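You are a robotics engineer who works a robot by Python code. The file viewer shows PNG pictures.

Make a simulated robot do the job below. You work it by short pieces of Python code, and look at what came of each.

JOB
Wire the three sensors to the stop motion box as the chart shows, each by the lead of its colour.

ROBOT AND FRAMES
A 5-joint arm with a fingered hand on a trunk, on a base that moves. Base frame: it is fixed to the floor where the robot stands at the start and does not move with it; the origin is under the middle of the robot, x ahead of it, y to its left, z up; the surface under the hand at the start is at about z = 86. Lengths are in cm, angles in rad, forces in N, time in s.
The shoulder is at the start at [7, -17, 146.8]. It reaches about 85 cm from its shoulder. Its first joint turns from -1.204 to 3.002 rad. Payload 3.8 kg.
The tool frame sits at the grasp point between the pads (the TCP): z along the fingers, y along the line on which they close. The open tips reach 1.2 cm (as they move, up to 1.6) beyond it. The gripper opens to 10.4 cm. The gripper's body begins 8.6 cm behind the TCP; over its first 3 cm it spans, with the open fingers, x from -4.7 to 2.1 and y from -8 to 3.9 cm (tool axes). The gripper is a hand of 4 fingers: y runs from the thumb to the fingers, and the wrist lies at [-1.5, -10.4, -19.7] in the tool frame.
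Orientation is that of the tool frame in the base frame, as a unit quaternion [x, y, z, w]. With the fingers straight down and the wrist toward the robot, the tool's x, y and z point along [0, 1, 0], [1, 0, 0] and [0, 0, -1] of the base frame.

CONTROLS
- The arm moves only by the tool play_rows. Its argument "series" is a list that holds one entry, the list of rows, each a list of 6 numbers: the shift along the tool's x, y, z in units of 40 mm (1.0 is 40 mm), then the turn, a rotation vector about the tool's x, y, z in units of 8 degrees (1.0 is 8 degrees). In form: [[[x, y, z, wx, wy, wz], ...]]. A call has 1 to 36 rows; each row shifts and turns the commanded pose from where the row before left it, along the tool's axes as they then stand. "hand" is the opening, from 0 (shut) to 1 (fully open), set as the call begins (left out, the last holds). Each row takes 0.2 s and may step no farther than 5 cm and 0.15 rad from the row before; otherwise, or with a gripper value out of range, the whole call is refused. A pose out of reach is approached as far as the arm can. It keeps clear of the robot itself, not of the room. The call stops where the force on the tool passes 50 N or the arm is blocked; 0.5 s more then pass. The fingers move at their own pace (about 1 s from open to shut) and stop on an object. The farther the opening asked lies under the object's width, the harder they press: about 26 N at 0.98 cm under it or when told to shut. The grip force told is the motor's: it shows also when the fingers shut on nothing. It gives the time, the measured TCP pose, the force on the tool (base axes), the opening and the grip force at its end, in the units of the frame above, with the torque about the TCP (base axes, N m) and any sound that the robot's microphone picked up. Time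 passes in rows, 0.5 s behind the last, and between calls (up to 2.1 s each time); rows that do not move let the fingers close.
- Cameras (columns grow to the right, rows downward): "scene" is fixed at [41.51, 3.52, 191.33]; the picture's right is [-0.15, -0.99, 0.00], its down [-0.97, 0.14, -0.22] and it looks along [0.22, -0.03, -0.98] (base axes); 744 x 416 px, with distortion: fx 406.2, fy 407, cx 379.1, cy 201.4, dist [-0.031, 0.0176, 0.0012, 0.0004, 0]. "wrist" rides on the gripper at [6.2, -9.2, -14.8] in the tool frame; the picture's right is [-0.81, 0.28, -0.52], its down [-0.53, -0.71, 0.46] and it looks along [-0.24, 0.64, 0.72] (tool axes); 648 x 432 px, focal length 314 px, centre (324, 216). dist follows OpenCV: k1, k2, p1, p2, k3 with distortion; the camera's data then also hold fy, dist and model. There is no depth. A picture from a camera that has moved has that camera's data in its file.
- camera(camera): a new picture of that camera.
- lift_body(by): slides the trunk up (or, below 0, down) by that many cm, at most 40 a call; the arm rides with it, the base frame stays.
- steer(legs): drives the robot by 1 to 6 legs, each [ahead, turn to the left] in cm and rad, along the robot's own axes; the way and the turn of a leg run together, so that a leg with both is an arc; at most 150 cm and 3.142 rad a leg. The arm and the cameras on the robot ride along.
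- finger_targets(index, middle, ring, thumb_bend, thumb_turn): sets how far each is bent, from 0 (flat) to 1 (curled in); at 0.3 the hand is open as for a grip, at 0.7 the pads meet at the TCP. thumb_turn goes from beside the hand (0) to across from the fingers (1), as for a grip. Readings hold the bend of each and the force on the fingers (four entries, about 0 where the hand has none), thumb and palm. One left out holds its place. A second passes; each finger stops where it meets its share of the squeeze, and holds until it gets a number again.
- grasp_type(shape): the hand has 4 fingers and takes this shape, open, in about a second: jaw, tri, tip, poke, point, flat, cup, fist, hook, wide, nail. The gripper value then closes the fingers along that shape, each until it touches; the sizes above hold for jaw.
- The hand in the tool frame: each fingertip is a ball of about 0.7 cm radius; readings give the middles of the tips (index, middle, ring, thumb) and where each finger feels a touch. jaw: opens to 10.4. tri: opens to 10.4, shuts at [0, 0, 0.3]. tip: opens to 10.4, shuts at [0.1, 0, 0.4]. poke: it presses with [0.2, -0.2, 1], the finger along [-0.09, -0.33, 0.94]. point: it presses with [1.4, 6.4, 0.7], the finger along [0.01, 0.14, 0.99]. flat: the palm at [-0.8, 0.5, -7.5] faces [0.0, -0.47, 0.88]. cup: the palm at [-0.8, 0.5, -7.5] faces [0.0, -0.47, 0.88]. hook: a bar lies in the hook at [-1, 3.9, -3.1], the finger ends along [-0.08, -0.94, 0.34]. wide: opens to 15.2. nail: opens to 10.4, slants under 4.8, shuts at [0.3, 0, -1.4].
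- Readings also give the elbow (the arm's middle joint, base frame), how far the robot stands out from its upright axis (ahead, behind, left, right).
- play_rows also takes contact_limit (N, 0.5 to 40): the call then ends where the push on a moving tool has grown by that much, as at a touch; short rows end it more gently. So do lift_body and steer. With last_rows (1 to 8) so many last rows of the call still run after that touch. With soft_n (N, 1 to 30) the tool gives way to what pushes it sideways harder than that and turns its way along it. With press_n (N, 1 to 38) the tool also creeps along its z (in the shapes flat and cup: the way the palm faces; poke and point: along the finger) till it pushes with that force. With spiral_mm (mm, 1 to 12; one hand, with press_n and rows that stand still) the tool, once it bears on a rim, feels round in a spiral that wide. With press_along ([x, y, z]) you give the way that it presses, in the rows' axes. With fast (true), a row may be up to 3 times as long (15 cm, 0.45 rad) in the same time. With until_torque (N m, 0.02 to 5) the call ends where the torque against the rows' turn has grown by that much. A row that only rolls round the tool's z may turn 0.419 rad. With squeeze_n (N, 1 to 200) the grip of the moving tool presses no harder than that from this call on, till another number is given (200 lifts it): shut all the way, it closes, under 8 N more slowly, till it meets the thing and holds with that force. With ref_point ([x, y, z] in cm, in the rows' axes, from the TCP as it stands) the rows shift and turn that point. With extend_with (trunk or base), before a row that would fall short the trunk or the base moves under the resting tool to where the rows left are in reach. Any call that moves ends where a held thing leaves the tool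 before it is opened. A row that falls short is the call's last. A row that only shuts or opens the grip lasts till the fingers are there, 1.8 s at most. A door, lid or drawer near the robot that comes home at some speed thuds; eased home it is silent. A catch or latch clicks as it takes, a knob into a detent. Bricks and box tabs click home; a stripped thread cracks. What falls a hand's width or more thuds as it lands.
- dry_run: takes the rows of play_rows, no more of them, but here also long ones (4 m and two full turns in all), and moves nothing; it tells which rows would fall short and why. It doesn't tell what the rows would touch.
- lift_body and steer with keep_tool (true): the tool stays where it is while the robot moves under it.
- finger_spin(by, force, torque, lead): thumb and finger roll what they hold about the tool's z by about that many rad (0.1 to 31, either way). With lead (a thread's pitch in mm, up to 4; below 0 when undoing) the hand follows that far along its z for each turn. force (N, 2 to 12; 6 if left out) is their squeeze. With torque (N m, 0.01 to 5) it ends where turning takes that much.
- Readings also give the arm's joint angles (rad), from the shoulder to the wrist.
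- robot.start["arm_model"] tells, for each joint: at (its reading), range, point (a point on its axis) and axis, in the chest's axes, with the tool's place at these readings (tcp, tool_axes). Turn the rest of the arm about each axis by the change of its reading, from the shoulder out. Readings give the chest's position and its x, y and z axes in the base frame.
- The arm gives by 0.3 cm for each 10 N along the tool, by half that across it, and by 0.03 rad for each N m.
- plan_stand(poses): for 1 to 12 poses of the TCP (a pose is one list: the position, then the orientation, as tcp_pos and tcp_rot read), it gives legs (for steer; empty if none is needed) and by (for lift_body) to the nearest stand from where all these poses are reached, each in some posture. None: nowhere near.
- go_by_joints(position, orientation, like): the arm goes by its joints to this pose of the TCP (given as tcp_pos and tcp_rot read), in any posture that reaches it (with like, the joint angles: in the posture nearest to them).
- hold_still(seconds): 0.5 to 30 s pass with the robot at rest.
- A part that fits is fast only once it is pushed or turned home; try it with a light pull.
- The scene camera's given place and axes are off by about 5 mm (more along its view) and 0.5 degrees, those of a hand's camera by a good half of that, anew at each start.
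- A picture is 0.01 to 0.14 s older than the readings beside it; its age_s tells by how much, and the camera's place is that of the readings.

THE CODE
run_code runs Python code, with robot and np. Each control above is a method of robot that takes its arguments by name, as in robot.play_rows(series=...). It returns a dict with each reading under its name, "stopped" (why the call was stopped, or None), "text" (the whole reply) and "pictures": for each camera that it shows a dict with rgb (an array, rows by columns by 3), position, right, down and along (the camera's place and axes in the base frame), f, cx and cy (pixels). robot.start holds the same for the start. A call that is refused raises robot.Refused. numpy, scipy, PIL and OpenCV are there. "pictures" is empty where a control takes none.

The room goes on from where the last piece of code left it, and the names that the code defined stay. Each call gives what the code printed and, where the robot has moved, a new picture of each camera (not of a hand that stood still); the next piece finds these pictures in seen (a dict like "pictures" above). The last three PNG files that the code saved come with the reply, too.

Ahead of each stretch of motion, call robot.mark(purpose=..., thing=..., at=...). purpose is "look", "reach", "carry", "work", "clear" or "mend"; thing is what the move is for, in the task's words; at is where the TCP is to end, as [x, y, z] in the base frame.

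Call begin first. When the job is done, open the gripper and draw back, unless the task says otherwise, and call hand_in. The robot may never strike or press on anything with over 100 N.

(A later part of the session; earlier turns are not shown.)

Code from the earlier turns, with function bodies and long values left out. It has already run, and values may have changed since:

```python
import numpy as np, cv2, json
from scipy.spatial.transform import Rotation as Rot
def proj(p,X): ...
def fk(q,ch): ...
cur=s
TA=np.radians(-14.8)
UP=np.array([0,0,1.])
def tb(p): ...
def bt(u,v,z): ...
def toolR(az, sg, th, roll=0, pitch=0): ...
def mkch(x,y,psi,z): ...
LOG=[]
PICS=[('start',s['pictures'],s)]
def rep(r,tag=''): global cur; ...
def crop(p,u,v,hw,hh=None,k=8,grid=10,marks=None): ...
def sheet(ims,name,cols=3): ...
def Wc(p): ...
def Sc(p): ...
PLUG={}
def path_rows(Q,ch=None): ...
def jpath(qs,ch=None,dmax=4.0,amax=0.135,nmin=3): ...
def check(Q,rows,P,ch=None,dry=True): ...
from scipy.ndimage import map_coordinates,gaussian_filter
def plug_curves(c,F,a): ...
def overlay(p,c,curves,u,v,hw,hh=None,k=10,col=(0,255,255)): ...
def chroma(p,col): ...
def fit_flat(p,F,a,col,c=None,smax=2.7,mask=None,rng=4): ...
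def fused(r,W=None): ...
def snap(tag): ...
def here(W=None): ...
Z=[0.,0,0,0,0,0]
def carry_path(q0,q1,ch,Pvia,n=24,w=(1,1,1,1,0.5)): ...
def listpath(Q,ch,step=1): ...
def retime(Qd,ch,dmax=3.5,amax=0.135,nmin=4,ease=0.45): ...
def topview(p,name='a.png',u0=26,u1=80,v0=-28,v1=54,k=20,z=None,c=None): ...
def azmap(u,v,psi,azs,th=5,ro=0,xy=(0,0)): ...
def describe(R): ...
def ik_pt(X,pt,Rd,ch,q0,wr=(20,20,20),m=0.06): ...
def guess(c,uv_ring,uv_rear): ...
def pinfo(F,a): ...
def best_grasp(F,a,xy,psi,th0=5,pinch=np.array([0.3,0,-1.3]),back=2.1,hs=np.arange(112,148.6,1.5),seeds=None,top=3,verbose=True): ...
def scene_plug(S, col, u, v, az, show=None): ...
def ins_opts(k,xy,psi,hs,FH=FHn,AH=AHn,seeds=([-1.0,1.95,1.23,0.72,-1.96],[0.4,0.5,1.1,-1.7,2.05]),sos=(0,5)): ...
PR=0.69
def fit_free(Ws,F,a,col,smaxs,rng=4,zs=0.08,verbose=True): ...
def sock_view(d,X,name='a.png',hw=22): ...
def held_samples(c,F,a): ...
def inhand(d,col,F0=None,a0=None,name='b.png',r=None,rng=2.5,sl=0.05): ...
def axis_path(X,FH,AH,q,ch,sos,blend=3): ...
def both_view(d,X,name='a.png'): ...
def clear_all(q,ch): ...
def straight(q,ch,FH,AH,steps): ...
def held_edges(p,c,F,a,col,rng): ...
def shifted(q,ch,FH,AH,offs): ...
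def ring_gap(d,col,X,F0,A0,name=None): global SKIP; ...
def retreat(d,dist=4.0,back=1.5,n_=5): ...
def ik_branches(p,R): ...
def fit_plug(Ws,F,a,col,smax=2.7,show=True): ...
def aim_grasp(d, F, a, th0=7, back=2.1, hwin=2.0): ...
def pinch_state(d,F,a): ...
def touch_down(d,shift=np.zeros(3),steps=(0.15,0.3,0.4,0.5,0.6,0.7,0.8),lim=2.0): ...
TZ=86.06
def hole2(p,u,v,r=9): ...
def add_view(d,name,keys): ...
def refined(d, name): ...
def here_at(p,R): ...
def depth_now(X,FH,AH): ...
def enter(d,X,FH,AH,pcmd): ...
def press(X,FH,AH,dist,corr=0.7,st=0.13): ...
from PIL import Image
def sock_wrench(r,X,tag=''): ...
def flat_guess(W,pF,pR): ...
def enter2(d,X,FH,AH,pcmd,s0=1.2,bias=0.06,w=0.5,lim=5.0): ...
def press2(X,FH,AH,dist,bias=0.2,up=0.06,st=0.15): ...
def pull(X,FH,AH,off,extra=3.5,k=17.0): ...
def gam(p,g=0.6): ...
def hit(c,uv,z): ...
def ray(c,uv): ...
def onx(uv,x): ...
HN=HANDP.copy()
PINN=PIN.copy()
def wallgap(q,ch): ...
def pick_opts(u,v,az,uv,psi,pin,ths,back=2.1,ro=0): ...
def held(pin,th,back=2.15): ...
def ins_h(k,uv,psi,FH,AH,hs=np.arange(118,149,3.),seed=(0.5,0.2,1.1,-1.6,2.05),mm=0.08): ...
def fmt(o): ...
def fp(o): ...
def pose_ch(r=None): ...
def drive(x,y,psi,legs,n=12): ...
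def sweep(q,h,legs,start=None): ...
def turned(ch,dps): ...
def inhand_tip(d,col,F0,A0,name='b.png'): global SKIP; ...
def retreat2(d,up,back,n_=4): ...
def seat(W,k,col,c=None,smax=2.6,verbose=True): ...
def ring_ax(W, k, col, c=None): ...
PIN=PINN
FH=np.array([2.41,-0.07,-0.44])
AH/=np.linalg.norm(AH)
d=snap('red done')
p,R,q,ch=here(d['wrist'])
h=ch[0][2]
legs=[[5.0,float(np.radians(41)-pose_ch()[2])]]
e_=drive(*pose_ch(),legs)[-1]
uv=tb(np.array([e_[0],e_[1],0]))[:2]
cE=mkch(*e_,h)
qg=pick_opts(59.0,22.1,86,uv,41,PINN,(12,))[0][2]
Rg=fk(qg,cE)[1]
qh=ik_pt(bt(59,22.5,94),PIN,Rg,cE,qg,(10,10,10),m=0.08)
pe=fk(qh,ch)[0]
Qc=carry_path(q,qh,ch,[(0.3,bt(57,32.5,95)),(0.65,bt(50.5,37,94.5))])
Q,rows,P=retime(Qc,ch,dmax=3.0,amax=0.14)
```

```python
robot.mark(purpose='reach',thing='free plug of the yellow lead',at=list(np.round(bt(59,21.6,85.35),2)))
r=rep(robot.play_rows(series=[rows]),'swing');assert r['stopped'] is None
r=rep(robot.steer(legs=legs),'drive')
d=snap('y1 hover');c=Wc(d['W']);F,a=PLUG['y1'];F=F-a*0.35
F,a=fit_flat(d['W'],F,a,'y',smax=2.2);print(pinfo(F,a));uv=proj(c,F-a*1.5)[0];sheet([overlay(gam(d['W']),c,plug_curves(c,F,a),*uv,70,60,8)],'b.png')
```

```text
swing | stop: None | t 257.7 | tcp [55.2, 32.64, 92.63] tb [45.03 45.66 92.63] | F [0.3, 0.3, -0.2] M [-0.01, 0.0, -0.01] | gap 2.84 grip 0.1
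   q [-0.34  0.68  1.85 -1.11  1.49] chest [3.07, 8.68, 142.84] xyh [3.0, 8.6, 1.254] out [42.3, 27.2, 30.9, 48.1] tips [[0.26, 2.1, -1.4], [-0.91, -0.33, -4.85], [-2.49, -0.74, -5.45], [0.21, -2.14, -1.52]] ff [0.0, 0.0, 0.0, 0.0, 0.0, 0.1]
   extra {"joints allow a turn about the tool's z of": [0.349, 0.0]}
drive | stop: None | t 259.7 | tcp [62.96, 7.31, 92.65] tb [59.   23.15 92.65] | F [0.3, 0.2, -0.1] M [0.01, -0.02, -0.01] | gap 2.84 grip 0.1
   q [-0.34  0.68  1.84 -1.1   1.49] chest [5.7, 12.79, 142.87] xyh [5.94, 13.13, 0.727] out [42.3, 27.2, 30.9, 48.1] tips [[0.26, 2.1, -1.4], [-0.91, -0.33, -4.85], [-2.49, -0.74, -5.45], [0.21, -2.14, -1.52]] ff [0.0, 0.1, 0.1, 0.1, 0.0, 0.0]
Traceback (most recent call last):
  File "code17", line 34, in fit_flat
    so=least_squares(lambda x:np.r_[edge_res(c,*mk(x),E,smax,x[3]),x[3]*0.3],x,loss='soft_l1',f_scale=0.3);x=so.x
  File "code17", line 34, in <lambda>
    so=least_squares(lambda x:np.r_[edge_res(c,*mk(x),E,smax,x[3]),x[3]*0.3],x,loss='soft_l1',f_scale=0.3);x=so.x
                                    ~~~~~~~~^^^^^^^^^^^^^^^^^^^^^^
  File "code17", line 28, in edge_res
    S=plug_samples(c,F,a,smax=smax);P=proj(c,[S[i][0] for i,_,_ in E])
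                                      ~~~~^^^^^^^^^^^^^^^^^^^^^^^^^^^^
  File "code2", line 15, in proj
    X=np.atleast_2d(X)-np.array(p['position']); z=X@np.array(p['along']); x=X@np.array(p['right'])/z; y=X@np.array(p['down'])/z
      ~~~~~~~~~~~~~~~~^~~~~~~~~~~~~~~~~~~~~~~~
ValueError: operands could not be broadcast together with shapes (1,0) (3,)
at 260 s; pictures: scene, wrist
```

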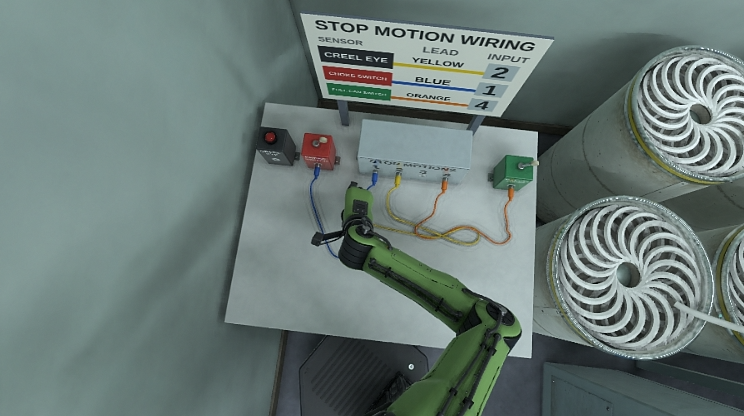

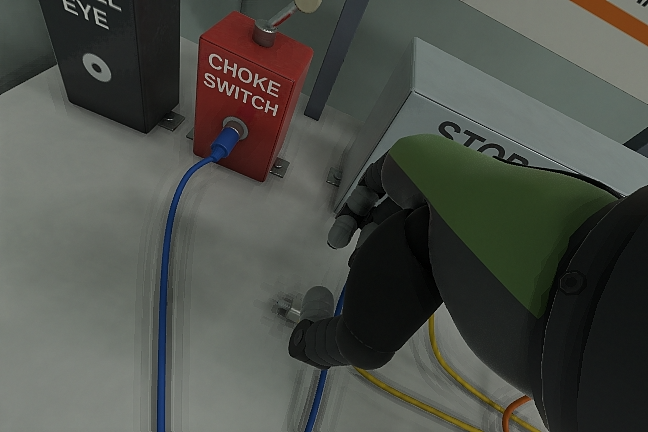

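```python
names=[t for t,_,_ in PICS];dY=PICS[names.index('in1 done')][1]
a=np.array([np.cos(np.radians(86)+TA),np.sin(np.radians(86)+TA),0]);F=bt(59.05,22.1,TZ+PR)+a*1.5
F,a=fit_flat(dY['W'],F,a,'y',smax=1.9);print(pinfo(F,a));PLUG['y1']=(F,a)
cY=Wc(dY['W']);ims=[overlay(gam(dY['W']),cY,plug_curves(cY,F,a),*proj(cY,F-a*1.7)[0]-[0,8],30,30,9)]
c=Wc(d['W']);ims.append(overlay(gam(d['W']),c,plug_curves(c,F,a),*proj(c,F)[0],30,30,9))
for nm in ('b1 hover','red done'):
    S=PICS[names.index(nm)][1]['scene'];cs_=Sc(S);ims.append(overlay(S,cs_,plug_curves(cs_,F,a),*proj(cs_,F-a*1.5)[0],15,15,18))
sheet(ims,'a.png',2)
```

```text
fit [63.27  7.61 86.81] az 71.0 n 27 rms 0.08 db -0.33
centre [59.11 22.02] az 85.8
at 260 s; pictures: a.png
```

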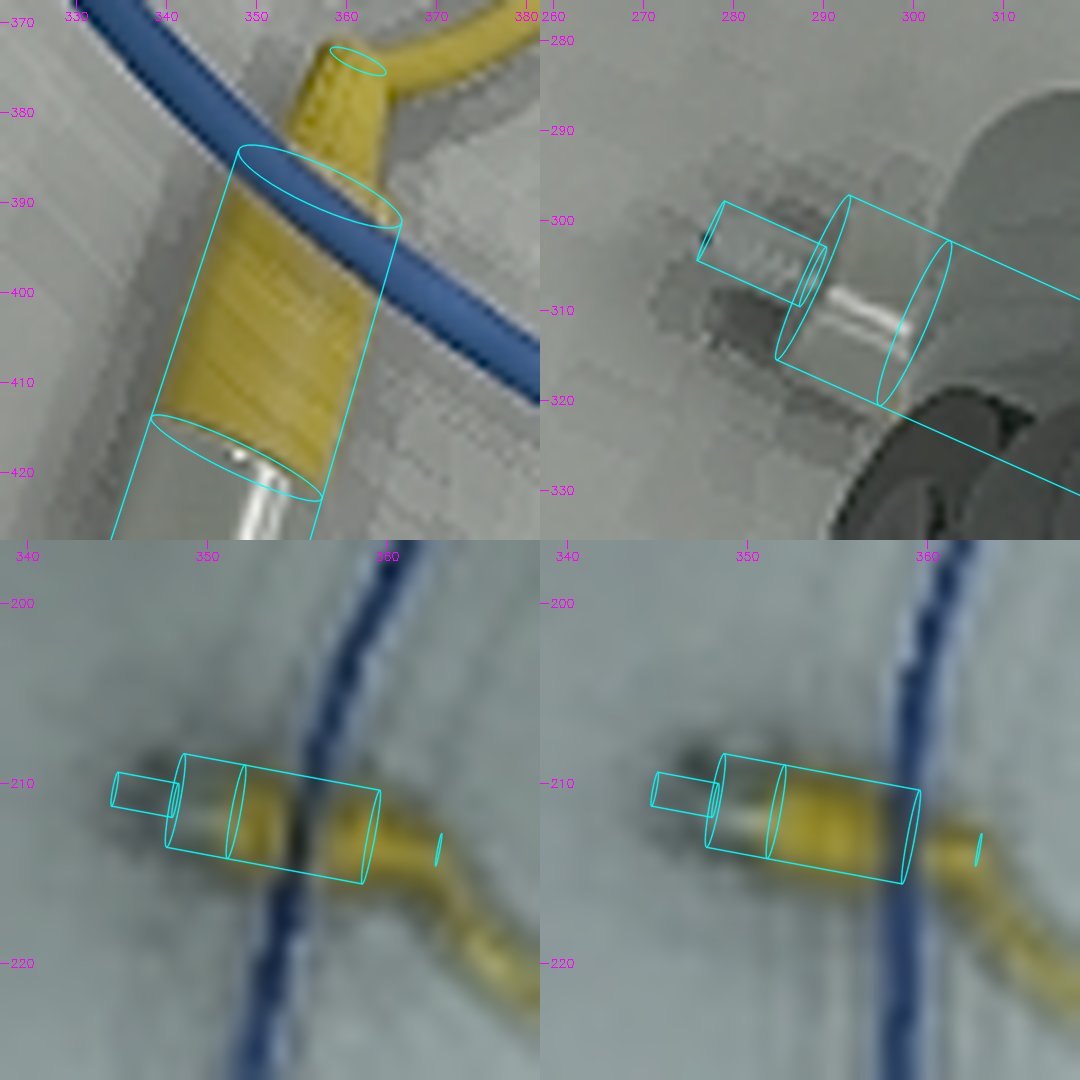

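```python
S=PICS[names.index('red done')][1]['scene'];cs_=Sc(S);ms=chroma(S,'b')
def cord3d(W,us):
    c=Wc(W);mw=chroma(W,'b')
    for u_ in us:
        vs=np.arange(16.5,24,0.05);P=proj(cs_,np.array([bt(u_,v_,87.5) for v_ in vs]));g=map_coordinates(gaussian_filter(ms,0.6),P.T[::-1],order=1);v_=vs[g.argmax()]
        X0=bt(u_,v_,87.5);dr=(cs_['position']-X0);dr/=dr[2];zs=np.arange(-1.4,5,0.05);PP=X0+zs[:,None]*dr;P=proj(c,PP);g=map_coordinates(gaussian_filter(mw,1.0),P.T[::-1],order=1)
        i=np.where(g>0.8*g.max())[0];print(u_,'->',np.round(tb(PP[int(i.mean())]),2),'score %.2f'%g.max(),'span %.1f'%(zs[i[-1]]-zs[i[0]]))
cord3d(d['W'],np.arange(52,67,1.))
sheet([crop(gam(d['W']),330,330,80,100,5,grid=20)],'a.png')
```

```text
code160:7: RuntimeWarning: Mean of empty slice.
  i=np.where(g>0.8*g.max())[0];print(u_,'->',np.round(tb(PP[int(i.mean())]),2),'score %.2f'%g.max(),'span %.1f'%(zs[i[-1]]-zs[i[0]]))
numpy/_core/_methods.py:144: RuntimeWarning: invalid value encountered in scalar divide
  ret = ret.dtype.type(ret / rcount)
Traceback (most recent call last):
  File "code160", line 8, in <module>
    cord3d(d['W'],np.arange(52,67,1.))
    ~~~~~~^^^^^^^^^^^^^^^^^^^^^^^^^^^^
  File "code160", line 7, in cord3d
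    i=np.where(g>0.8*g.max())[0];print(u_,'->',np.round(tb(PP[int(i.mean())]),2),'score %.2f'%g.max(),'span %.1f'%(zs[i[-1]]-zs[i[0]]))
                                                              ~~~^^^^^^^^^^
ValueError: cannot convert float NaN to integer
at 260 s; pictures: none, as the robot has not moved
```

```python
c=Wc(d['W']);cv=[];mk=[]
for u_ in (53,54,55,56,59.5,60.5,61.5):
    vs=np.arange(16.5,24,0.05);P=proj(cs_,np.array([bt(u_,v_,87.5) for v_ in vs]));g=map_coordinates(gaussian_filter(ms,0.6),P.T[::-1],order=1);v_=vs[g.argmax()]
    X0=bt(u_,v_,87.5);dr=(cs_['position']-X0);dr/=dr[2];PP=X0+(np.array([86.3,87.3,88.3,89.3,90.3])-87.5)[:,None]*dr;cv.append(proj(c,PP));mk+=list(proj(c,PP));print(u_,v_)
im=overlay(gam(d['W']),c,cv,330,340,60,90,7);u0,v0=270,250
for m_ in mk: cv2.circle(im,(int((m_[0]-u0+.5)*7),int((m_[1]-v0+.5)*7)),3,(255,0,0),-1)
sheet([im],'a.png')
dH=PICS[names.index('b1 hover')][1];S2=dH['scene'];ms2=chroma(S2,'b');cY=Wc(dY['W']);cv=[];mk=[]
for u_ in (56,57,58,60.5,61.5,62.5,63.5):
    vs=np.arange(16.5,24,0.05);P=proj(cs_,np.array([bt(u_,v_,87.5) for v_ in vs]));g=map_coordinates(gaussian_filter(ms2,0.6),P.T[::-1],order=1);v_=vs[g.argmax()]
    X0=bt(u_,v_,87.5);dr=(cs_['position']-X0);dr/=dr[2];PP=X0+(np.array([86.3,87.3,88.3,89.3,90.3])-87.5)[:,None]*dr;cv.append(proj(cY,PP));mk+=list(proj(cY,PP));print(u_,v_)
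im=overlay(gam(dY['W']),cY,cv,350,365,70,65,8);u0,v0=280,300
for m_ in mk: cv2.circle(im,(int((m_[0]-u0+.5)*8),int((m_[1]-v0+.5)*8)),3,(255,0,0),-1)
sheet([im],'b.png')
```

```text
53 20.400000000000055
54 20.250000000000053
55 20.400000000000055
56 20.300000000000054
59.5 20.70000000000006
60.5 20.80000000000006
61.5 20.65000000000006
56 21.800000000000075
57 21.700000000000074
58 21.55000000000007
60.5 21.35000000000007
61.5 21.200000000000067
62.5 20.80000000000006
63.5 20.400000000000055
at 260 s; pictures: a.png, b.png
```

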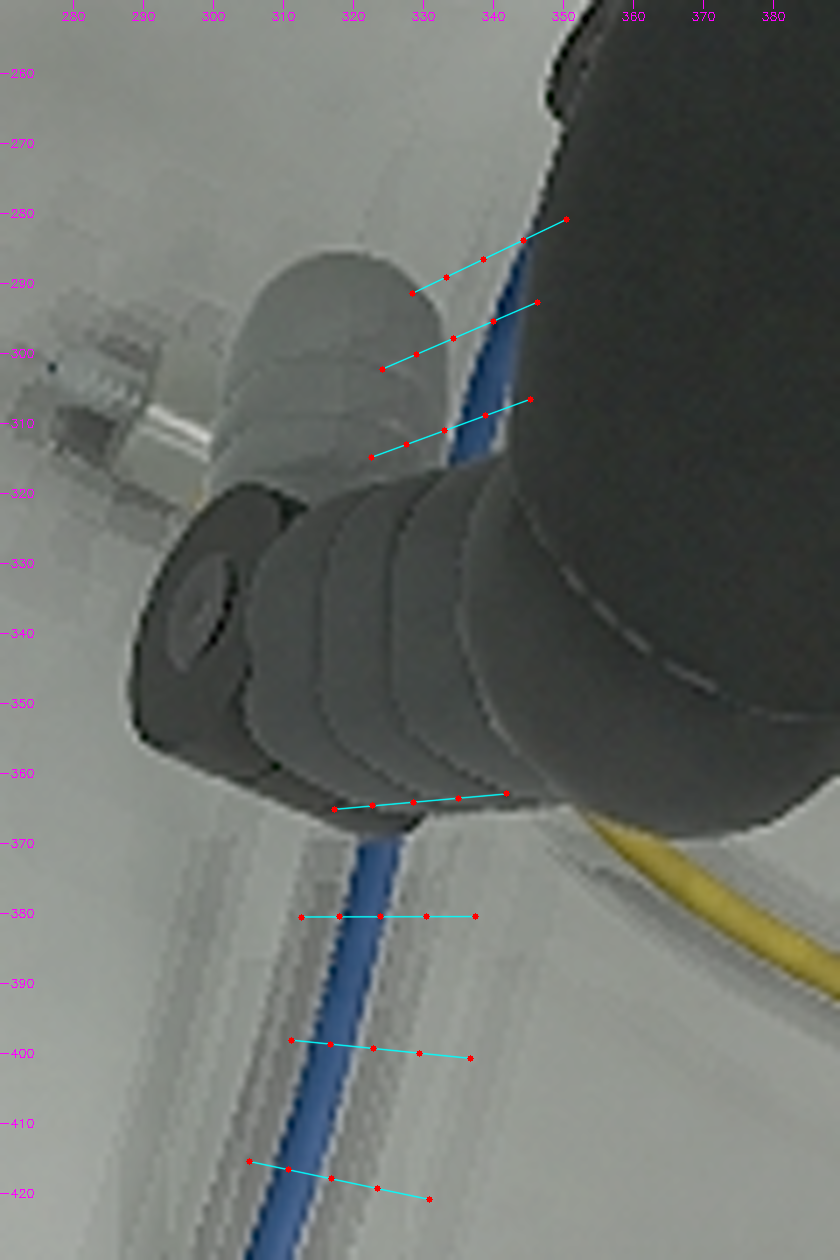

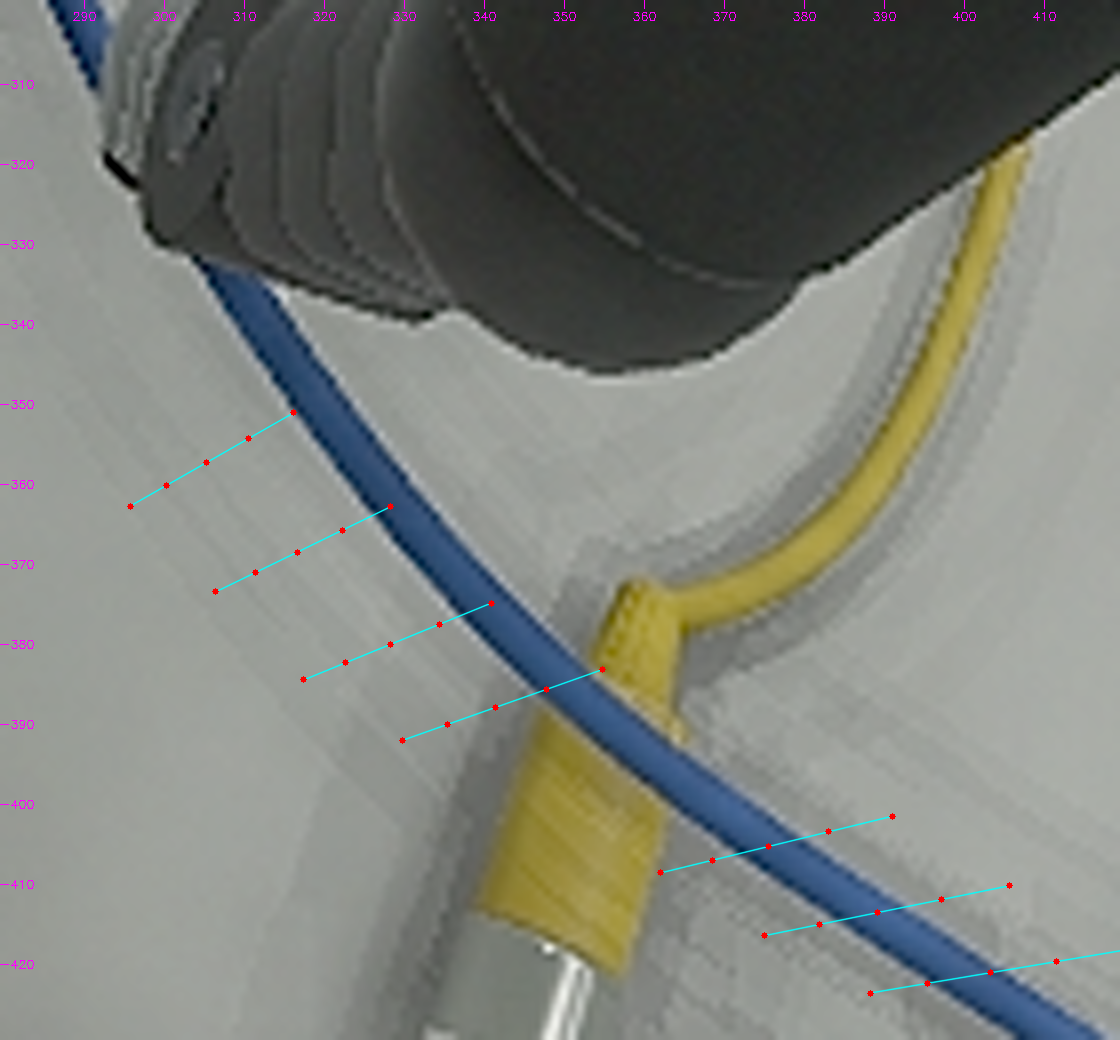

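```python
p,R,q,ch=here(d['wrist']);Xp=F-a*2.1;az=np.arctan2(a[1],a[0]);Rd=toolR(az,1,np.radians(12));best=None
for dz in np.arange(-7,0,0.2):
    c2=(ch[0]+[0,0,dz],ch[1]);qq=ik_pt(Xp,PIN,Rd,c2,q,(20,10,10));er=np.linalg.norm(Rot.from_matrix(Rd.T@fk(qq,c2)[1]).as_rotvec(degrees=True))
    if best is None or er<best[0]: best=(er,dz,qq,c2)
er,dz,qg,c2=best;print(er,dz,qg,describe(fk(qg,c2)[1]))
q1=ik_pt(F+a*1.85+UP*0.65,PIN,Rd,c2,qg,(20,10,10));print(describe(fk(q1,c2)[1]))
Q,rows,P=jpath([q,q1],ch,dmax=2.0,nmin=3);check(Q,rows,P,ch)
r=rep(robot.play_rows(series=[rows]),'aim');assert r['stopped'] is None
p,R=fused(cur);T=np.array(cur['fingertips']);tipz=(p+R@((T[0]+T[3])/2))[2];print(tipz)
r=rep(robot.lift_body(by=float(87.4-tipz)),'down')
d=snap('y1 front');pinch_state(d,F,a);c=Wc(d['W']);sheet([overlay(gam(d['W']),c,plug_curves(c,F,a),345,300,85,75,6)],'b.png');topview(d['scene'],'a.png',u0=42,u1=74,v0=5,v1=45,k=30)
```

```text
0.00469701372341181 -3.1999999999999966 [-0.34  0.65  1.71 -0.96  1.48] [85.8 12.  -0. ]
[86.2 12.4  0.6]
rows 3 max [1.66 0.02] min clear (3.74, 6) min margin 0.67 tcp z min 89.2
every row is in reach
aim | stop: None | t 260.8 | tcp [63.87, 9.44, 89.2] tb [59.34 25.44 89.2 ] | F [1.0, -0.2, 1.0] M [-0.02, 0.01, 0.01] | gap 2.84 grip 0.1
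   q [-0.24  0.58  1.69 -1.02  1.39] chest [5.69, 12.75, 142.87] xyh [5.94, 13.12, 0.728] out [44.5, 27.2, 30.9, 47.4] tips [[0.26, 2.1, -1.4], [-0.91, -0.33, -4.85], [-2.49, -0.74, -5.45], [0.21, -2.14, -1.52]] ff [0.1, 0.0, 0.0, 0.0, 0.0, 0.1]
   extra {"joints allow a turn about the tool's z of": [0.0, 0.0]}
90.66522722321953
down | stop: None | t 261.8 | tcp [63.9, 9.41, 86.0] tb [59.38 25.42 86.  ] | F [0.7, 0.3, 0.0] M [0.01, 0.03, 0.01] | gap 2.84 grip 0.1
   q [-0.24  0.58  1.69 -1.02  1.39] chest [5.63, 12.8, 139.55] xyh [5.94, 13.12, 0.728] out [44.4, 27.2, 30.9, 47.4] tips [[0.26, 2.1, -1.4], [-0.91, -0.33, -4.85], [-2.49, -0.74, -5.45], [0.21, -2.14, -1.52]] ff [0.1, 0.0, 0.1, 0.0, 0.1, 0.0]
  pinch behind front -1.82 side 0.02 z 87.40 [86.3 12.6  0.6] centre [59.11 22.02] az 85.8
at 262 s; pictures: scene, wrist, b.png, a.png
```

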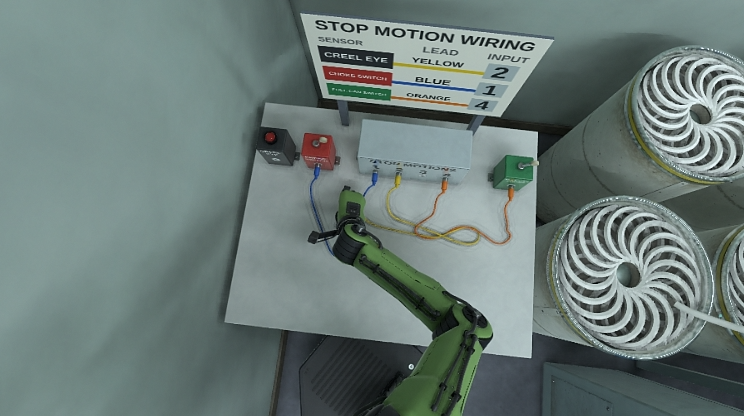

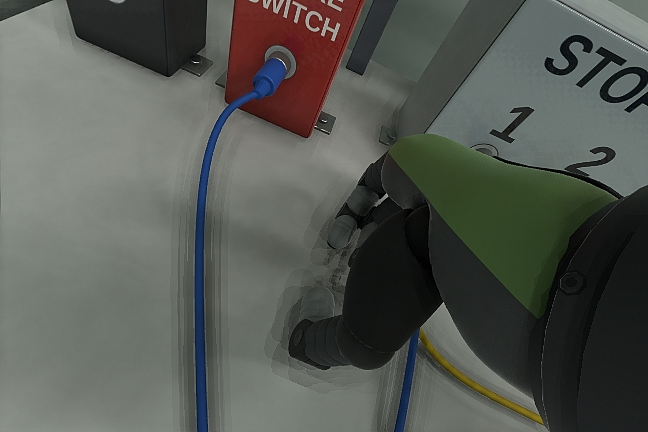

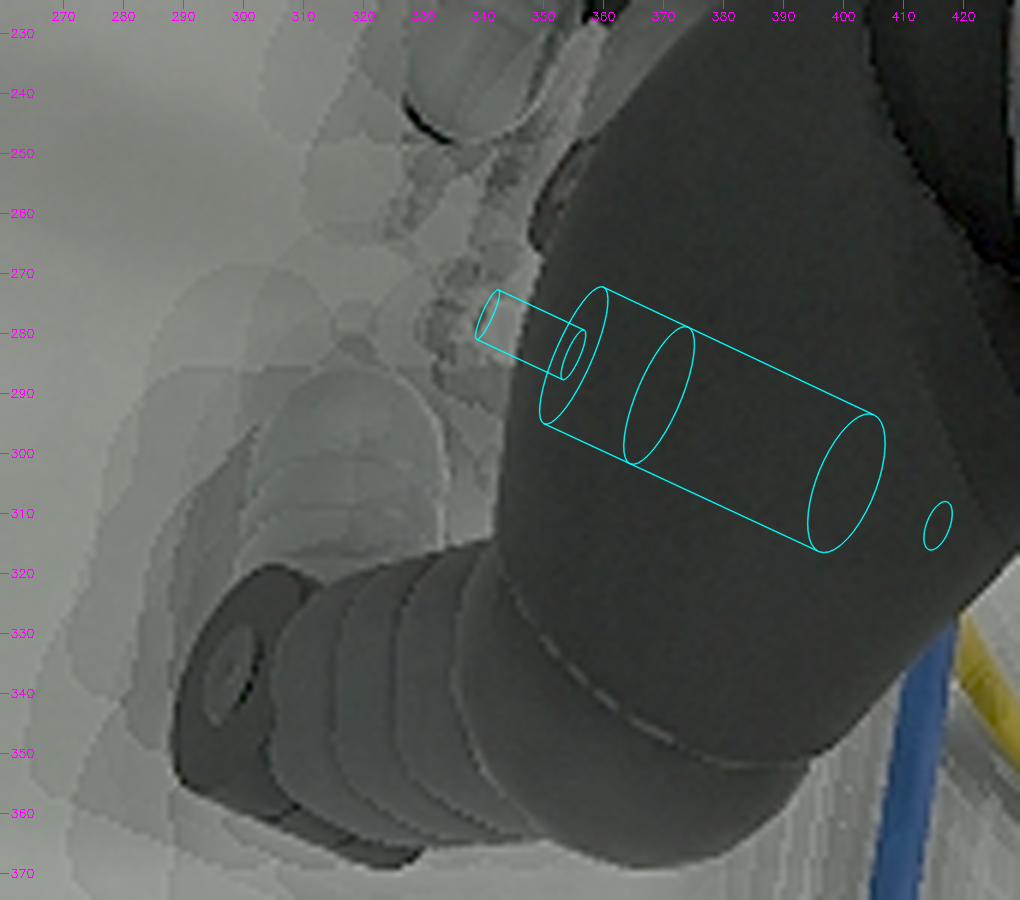

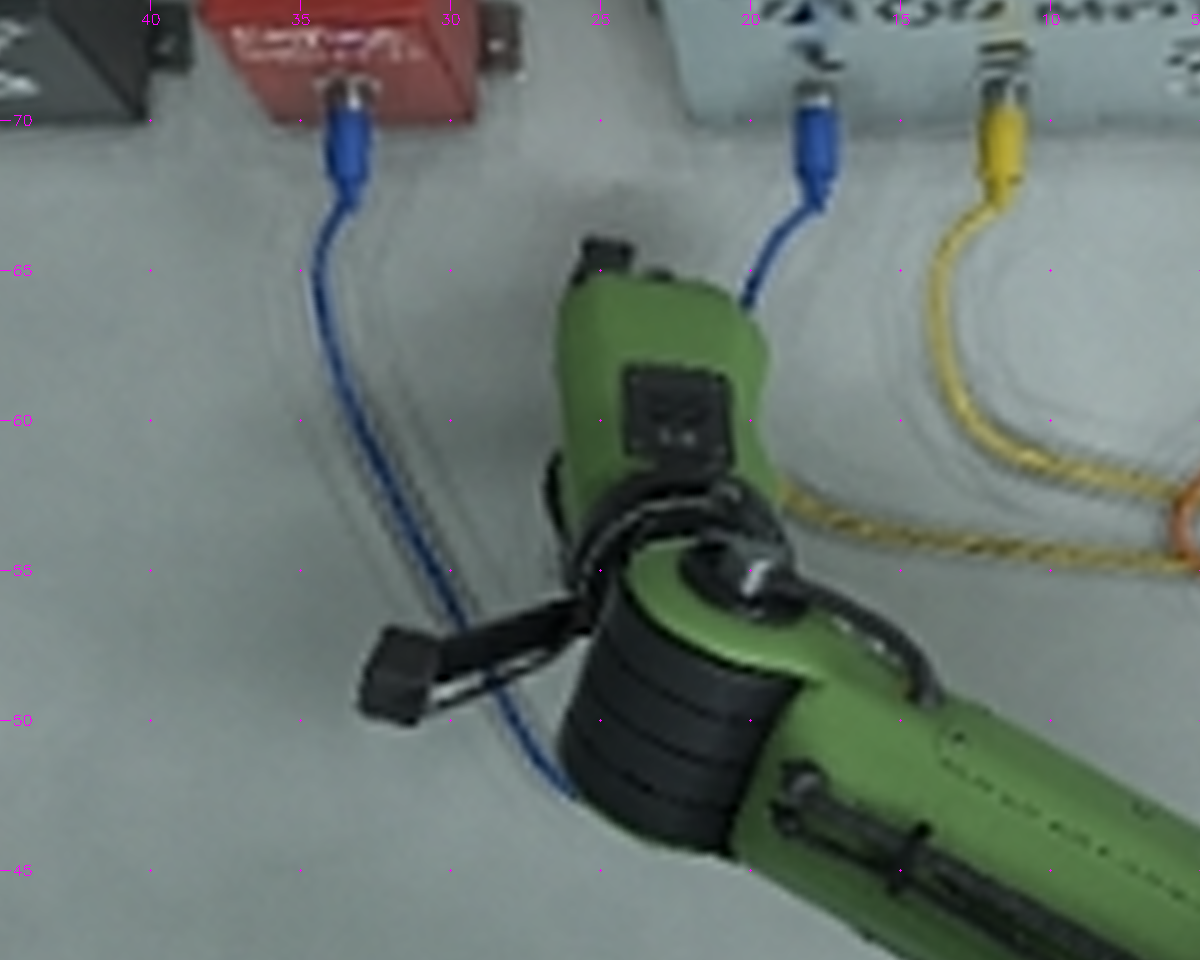

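```python
import inspect
print(F,a,PIN,PINN,FH,AH)
Image.fromarray(d['scene']['rgb']).resize((1488,832),Image.LANCZOS).save('a.png')
Image.fromarray(d['wrist']['rgb']).resize((1296,864),Image.LANCZOS).save('b.png')
```

```text
[63.27  7.61 86.81] [0.33 0.95 0.  ] [ 0.33 -0.08 -1.43] [ 0.33 -0.08 -1.43] [ 2.41 -0.07 -0.44] [0.91 0.02 0.41]
at 262 s; pictures: a.png, b.png
```

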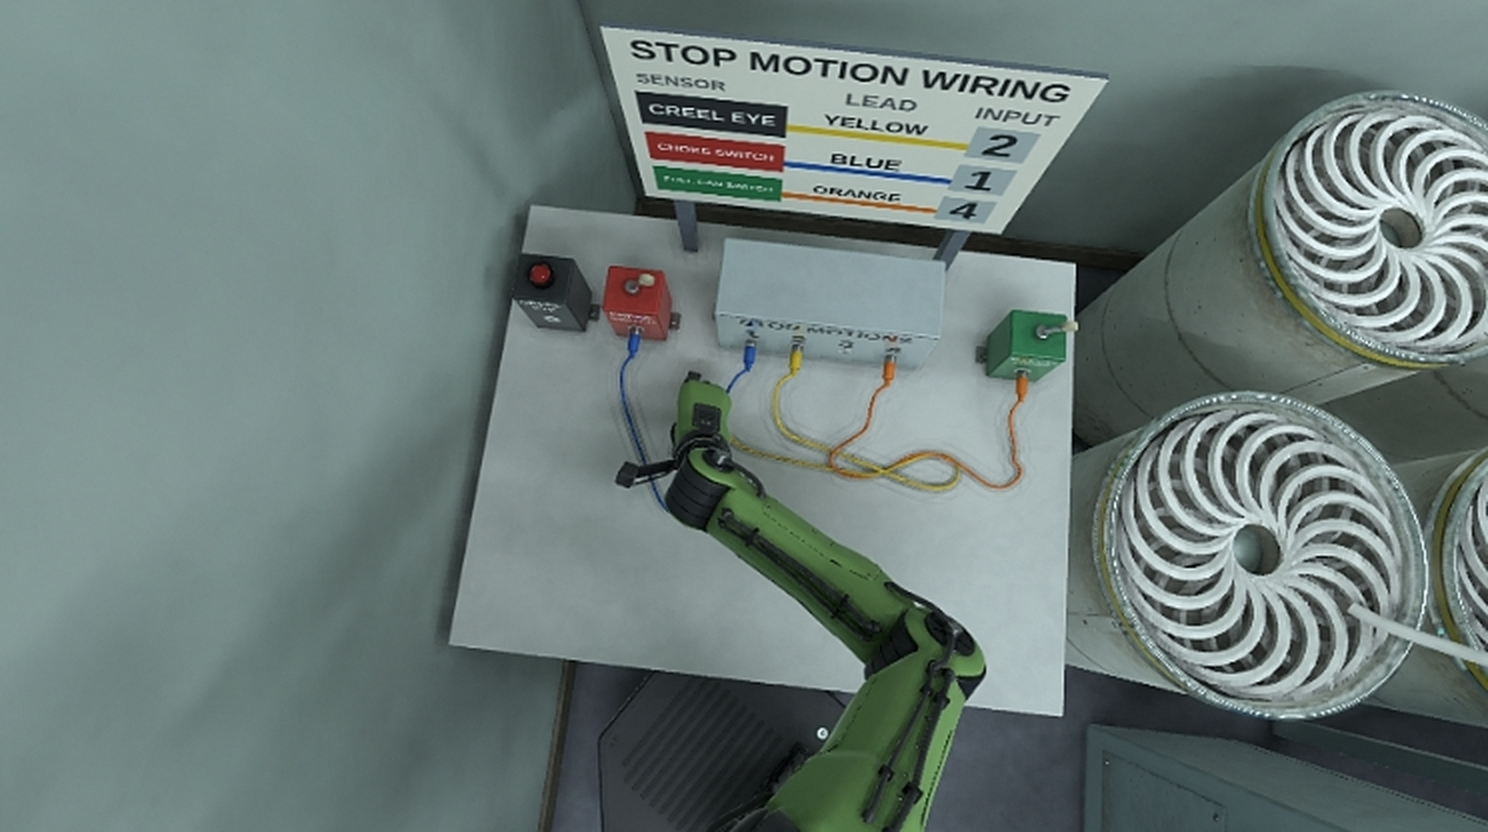

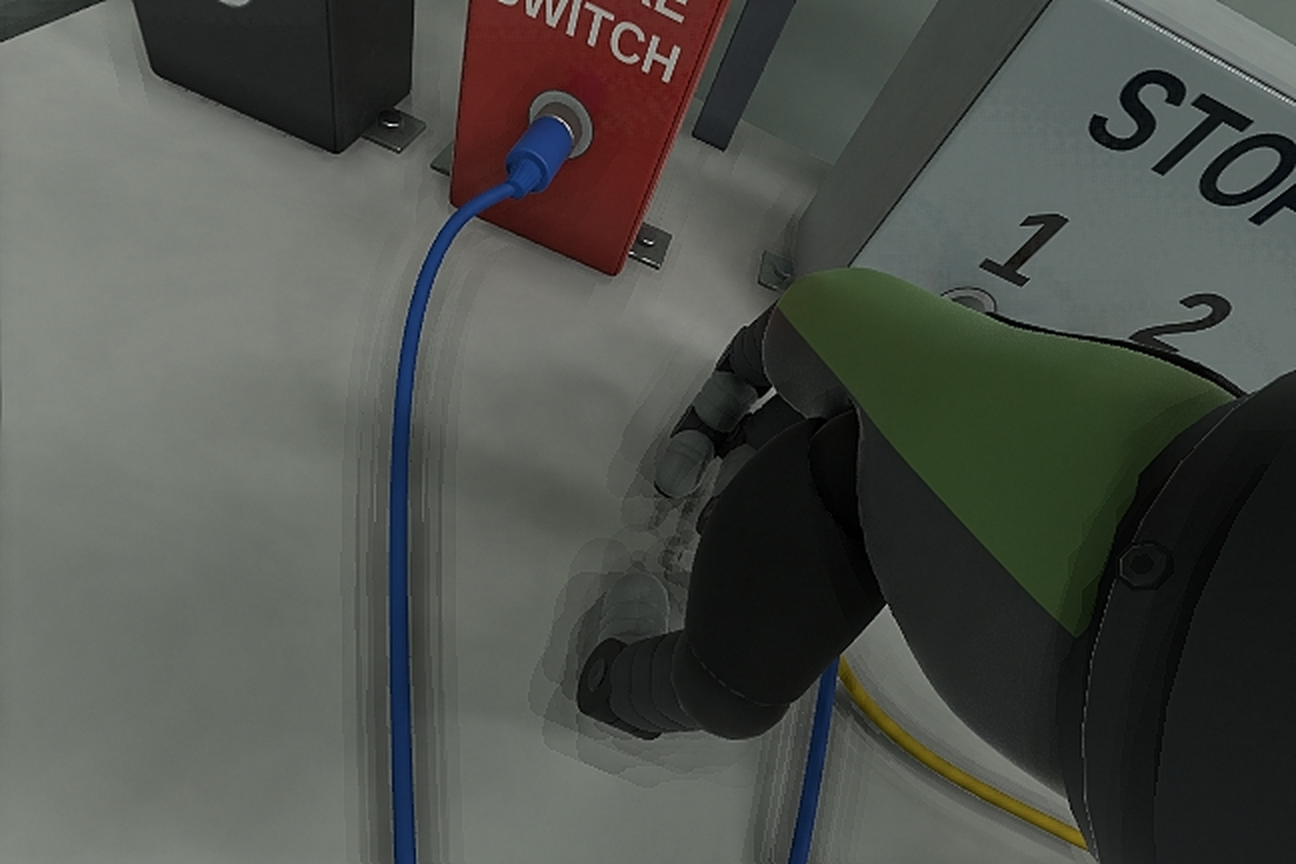

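```python
p,R,q,ch=here(d['wrist'])
pinch_state(d,F,a)
T=np.array(cur['fingertips']);mid=(T[0]+T[3])/2;print(T,mid)
X0=p+R@mid
s=(F-X0)@a;side=np.cross(a,X0-F)[2];lat=np.cross(UP,a)
tgt=F-a*2.1;tgt[2]=X0[2]-0.05
Q=[q]
for x in (0.15,0.4,0.65,0.88,1.0):
    Q.append(ik_pt(X0+(tgt-X0)*x,mid,R,ch,Q[-1]))
Q=np.array(Q);rows,P=path_rows(Q,ch);check(Q,rows,P,ch)
for qq,(pp,RR) in zip(Q,P): print(qq,tb(pp+RR@mid),describe(RR),[tb(pp+RR@t) for t in T])
```

```text
pinch behind front -1.82 side 0.02 z 87.40 [86.3 12.6  0.6] centre [59.11 22.02] az 85.8
[[ 0.26  2.1  -1.4 ]
 [-0.91 -0.33 -4.85]
 [-2.49 -0.74 -5.45]
 [ 0.21 -2.14 -1.52]] [ 0.23 -0.02 -1.46]
rows 5 max [0.98 0.01] min clear (0.43, 6) min margin 0.78 tcp z min 85.9
every row is in reach
[-0.24  0.58  1.69 -1.02  1.39] [59.34 25.34 87.4 ] [86.3 12.6  0.6] [array([61.46, 25.24, 87.32]), array([58.95, 23.5 , 90.46]), array([58.44, 21.86, 90.7 ]), array([57.22, 25.43, 87.47])]
[-0.25  0.59  1.7  -1.02  1.4 ] [59.3  24.75 87.39] [86.3 12.6  0.5] [array([61.42, 24.65, 87.32]), array([58.9 , 22.92, 90.45]), array([58.38, 21.27, 90.7 ]), array([57.18, 24.85, 87.46])]
[-0.28  0.61  1.71 -1.    1.43] [59.23 23.77 87.38] [86.2 12.6  0.2] [array([61.35, 23.67, 87.32]), array([58.81, 21.94, 90.44]), array([58.29, 20.3 , 90.68]), array([57.11, 23.87, 87.44])]
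[-0.31  0.63  1.72 -0.99  1.46] [59.16 22.79 87.36] [86.2 12.5 -0.1] [array([61.28, 22.69, 87.31]), array([58.73, 20.96, 90.42]), array([58.21, 19.32, 90.67]), array([57.05, 22.9 , 87.41])]
[-0.34  0.65  1.73 -0.97  1.48] [59.1  21.89 87.35] [86.2 12.6 -0.3] [array([61.22, 21.79, 87.31]), array([58.65, 20.07, 90.41]), array([58.13, 18.42, 90.65]), array([56.98, 22.  , 87.4 ])]
[-0.36  0.66  1.73 -0.96  1.5 ] [59.07 21.42 87.35] [86.2 12.6 -0.4] [array([61.18, 21.32, 87.31]), array([58.61, 19.6 , 90.4 ]), array([58.09, 17.96, 90.64]), array([56.95, 21.53, 87.39])]
at 262 s; pictures: scene, wrist
```

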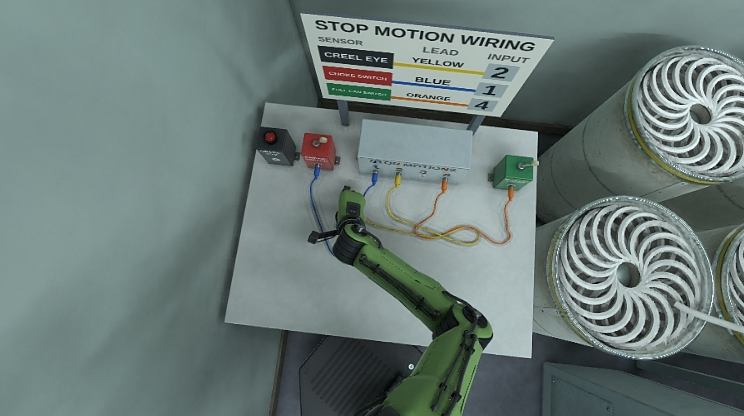

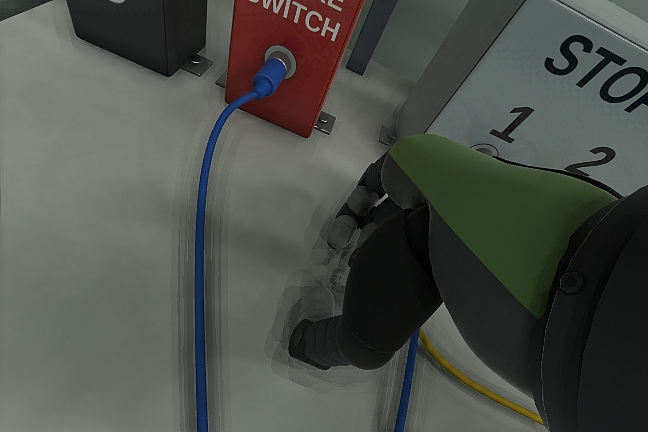

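```python
robot.mark(purpose='reach',thing='yellow lead, free plug',at=[float(x) for x in P[-1][0]])
r=rep(robot.play_rows(series=[rows],contact_limit=4),'slide y1')
d=snap('y1 over')
pinch_state(d,F,a)
c=Wc(d['W']);u,v=proj(c,F)[0]
sheet([crop(d['W'],u,v+10,50,45,9),overlay(d['W'],c,plug_curves(c,F,a),u,v+10,50,45,9)],'a.png')
```

```text
slide y1 | stop: None | t 264.1 | tcp [62.45, 5.64, 85.88] tb [58.94 21.41 85.88] | F [0.2, 0.4, -0.5] M [0.01, 0.01, 0.01] | gap 2.84 grip 0.1
   q [-0.36  0.66  1.74 -0.97  1.5 ] chest [5.67, 12.79, 139.55] xyh [5.94, 13.12, 0.728] out [40.9, 27.2, 30.9, 49.2] tips [[0.26, 2.1, -1.4], [-0.91, -0.33, -4.85], [-2.49, -0.74, -5.45], [0.21, -2.14, -1.52]] ff [0.0, 0.0, 0.0, 0.0, 0.0, 0.0]
   extra {"joints allow a turn about the tool's z of": [0.698, -0.175]}
  pinch behind front 2.17 side 0.15 z 87.39 [86.3 12.5 -0.3] centre [59.11 22.02] az 85.8
at 264 s; pictures: scene, wrist, a.png
```

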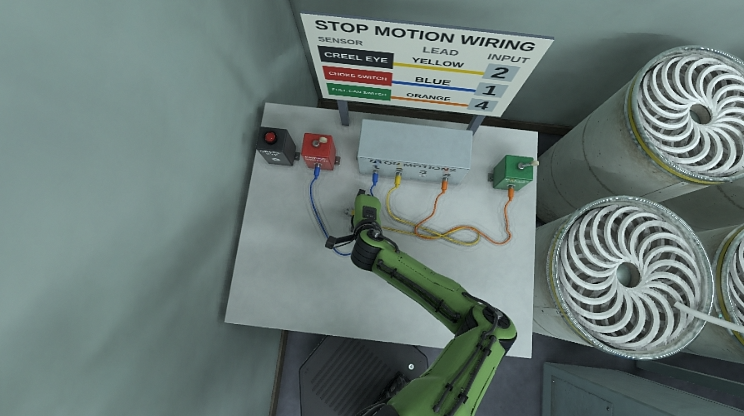

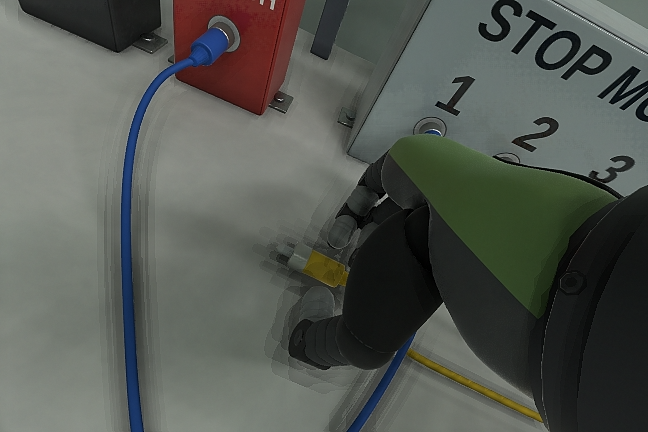

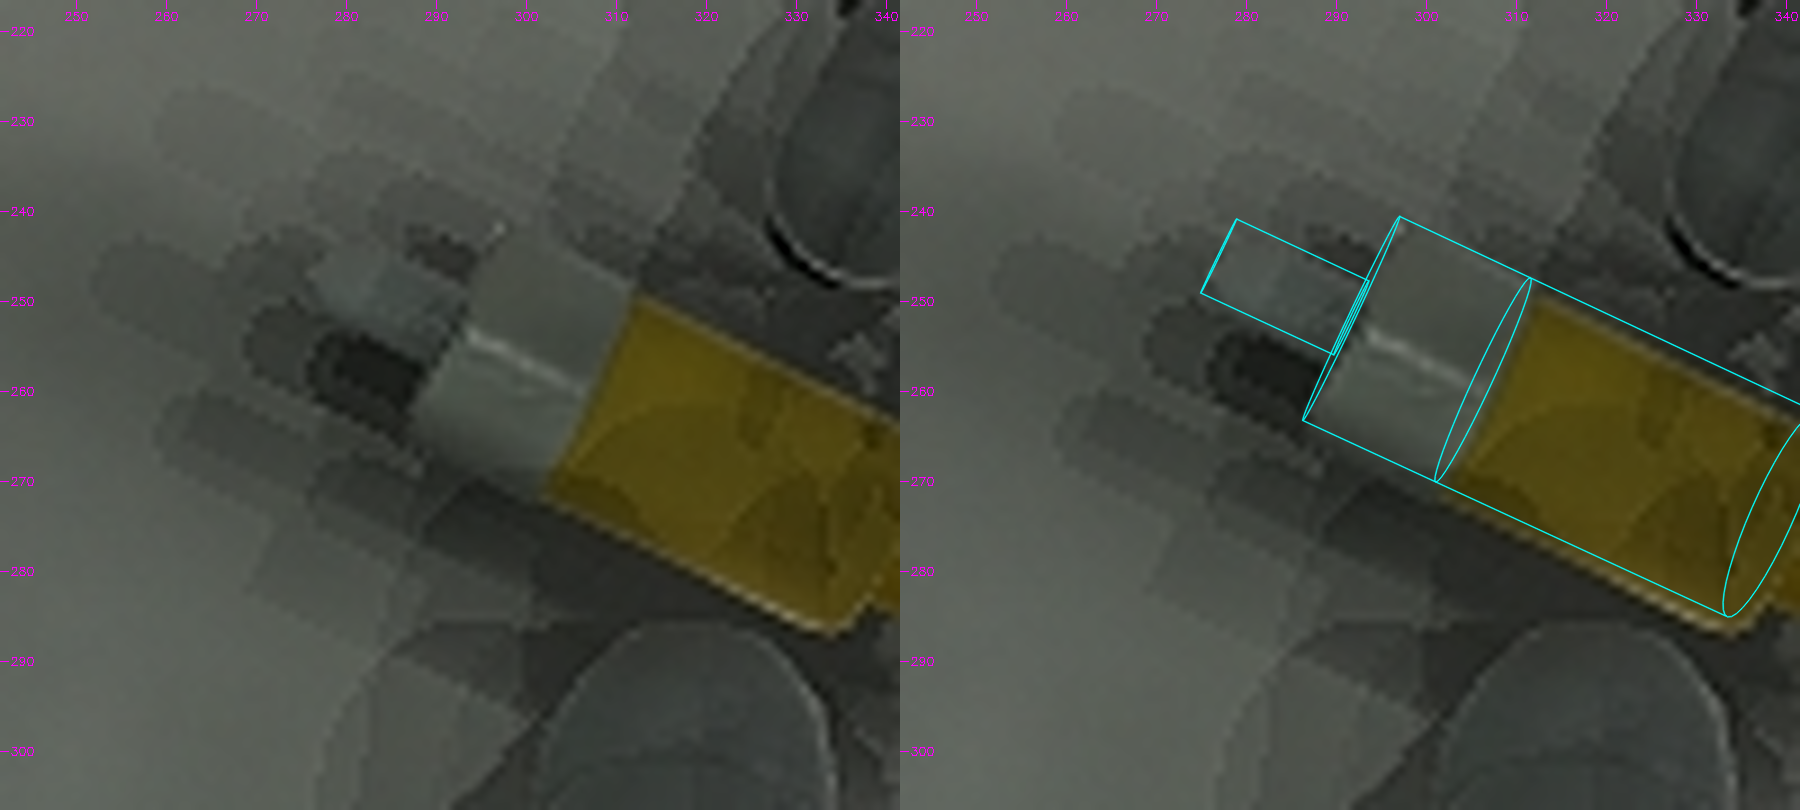

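```python
F,a=fit_flat(d['W'],F,a,'y',smax=2.6);PLUG['y1']=(F,a)
pinch_state(d,F,a)
p,R,q,ch=here(d['wrist'])
T=np.array(cur['fingertips']);mid=(T[0]+T[3])/2;X0=p+R@mid
tgt=F-a*2.12;tgt[2]=86.83
print(tb(X0),tb(tgt))
Q=[q]
for x in (0.35,0.7,1.0): Q.append(ik_pt(X0+(tgt-X0)*x,mid,R,ch,Q[-1]))
Q=np.array(Q);rows,P=path_rows(Q,ch);check(Q,rows,P,ch,dry=False)
for qq,(pp,RR) in zip(Q,P): print(qq,tb(pp+RR@mid),describe(RR),[tb(pp+RR@t) for t in T[[0,3]]])
for tag,l in LOG[-60:]:
    if any(k in tag for k in ('sink','pinch','lift','grip','shut')): print(tag,l['stopped'],l['tcp_pos'],l['wrist_force'],l['finger_gap'],l['grasp_force'],l['fingertips'][0],l['fingertips'][3])
```

```text
fit [63.19  7.59 86.81] az 69.5 n 27 rms 0.07 db -0.19
  pinch behind front 2.12 side 0.04 z 87.39 [86.3 12.5 -0.3] centre [59.01 21.98] az 84.3
[58.91 21.37 87.39] [58.95 21.37 86.83]
rows 3 max [0.2 0. ] min clear (-0.09, 6) min margin 0.78 tcp z min 85.4
[-0.36  0.66  1.74 -0.97  1.5 ] [58.91 21.37 87.39] [86.3 12.5 -0.3] [array([61.03, 21.27, 87.34]), array([56.8 , 21.47, 87.43])]
[-0.36  0.66  1.73 -0.96  1.49] [58.93 21.37 87.19] [86.3 12.5 -0.2] [array([61.04, 21.27, 87.15]), array([56.81, 21.47, 87.24])]
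[-0.36  0.65  1.72 -0.96  1.49] [58.94 21.37 87.  ] [86.3 12.5 -0.1] [array([61.06, 21.27, 86.95]), array([56.82, 21.47, 87.05])]
[-0.35  0.65  1.72 -0.95  1.49] [58.95 21.37 86.83] [86.3 12.5 -0.1] [array([61.07, 21.27, 86.78]), array([56.83, 21.47, 86.88])]
pinch None [34.8, -13.35, 85.34] [0.2, 0.2, 0.3] 0.72 9.8 [0.54, 1.02, -1.36] [0.25, -1.33, -1.53]
lift None [34.79, -13.44, 97.98] [0.3, -0.9, 0.1] 0.75 10.0 [0.36, 0.98, -1.27] [0.26, -1.26, -1.56]
pinch None [70.1, 24.22, 87.3] [-1.5, 3.2, 5.1] 1.09 9.2 [0.1, 0.99, 0.29] [0.25, -1.29, 0.25]
lift None [70.25, 23.95, 95.08] [-0.2, 0.4, 0.2] 0.81 3.8 [0.03, 1.22, 0.39] [0.11, -1.33, 0.36]
regrip None [69.85, -0.33, 90.97] [0.1, 0.0, -0.3] 2.59 0.1 [-0.01, 2.03, 0.37] [-0.01, -2.1, 0.22]
pinch None [68.51, 28.74, 85.44] [-0.1, 0.7, -0.2] 0.95 4.3 [0.37, 1.05, -1.33] [0.27, -1.44, -1.61]
lift None [68.74, 28.77, 96.15] [0.3, -0.3, -0.5] 0.9 4.7 [0.25, 1.07, -1.34] [0.32, -1.27, -1.59]
at 264 s; pictures: none, as the robot has not moved
```

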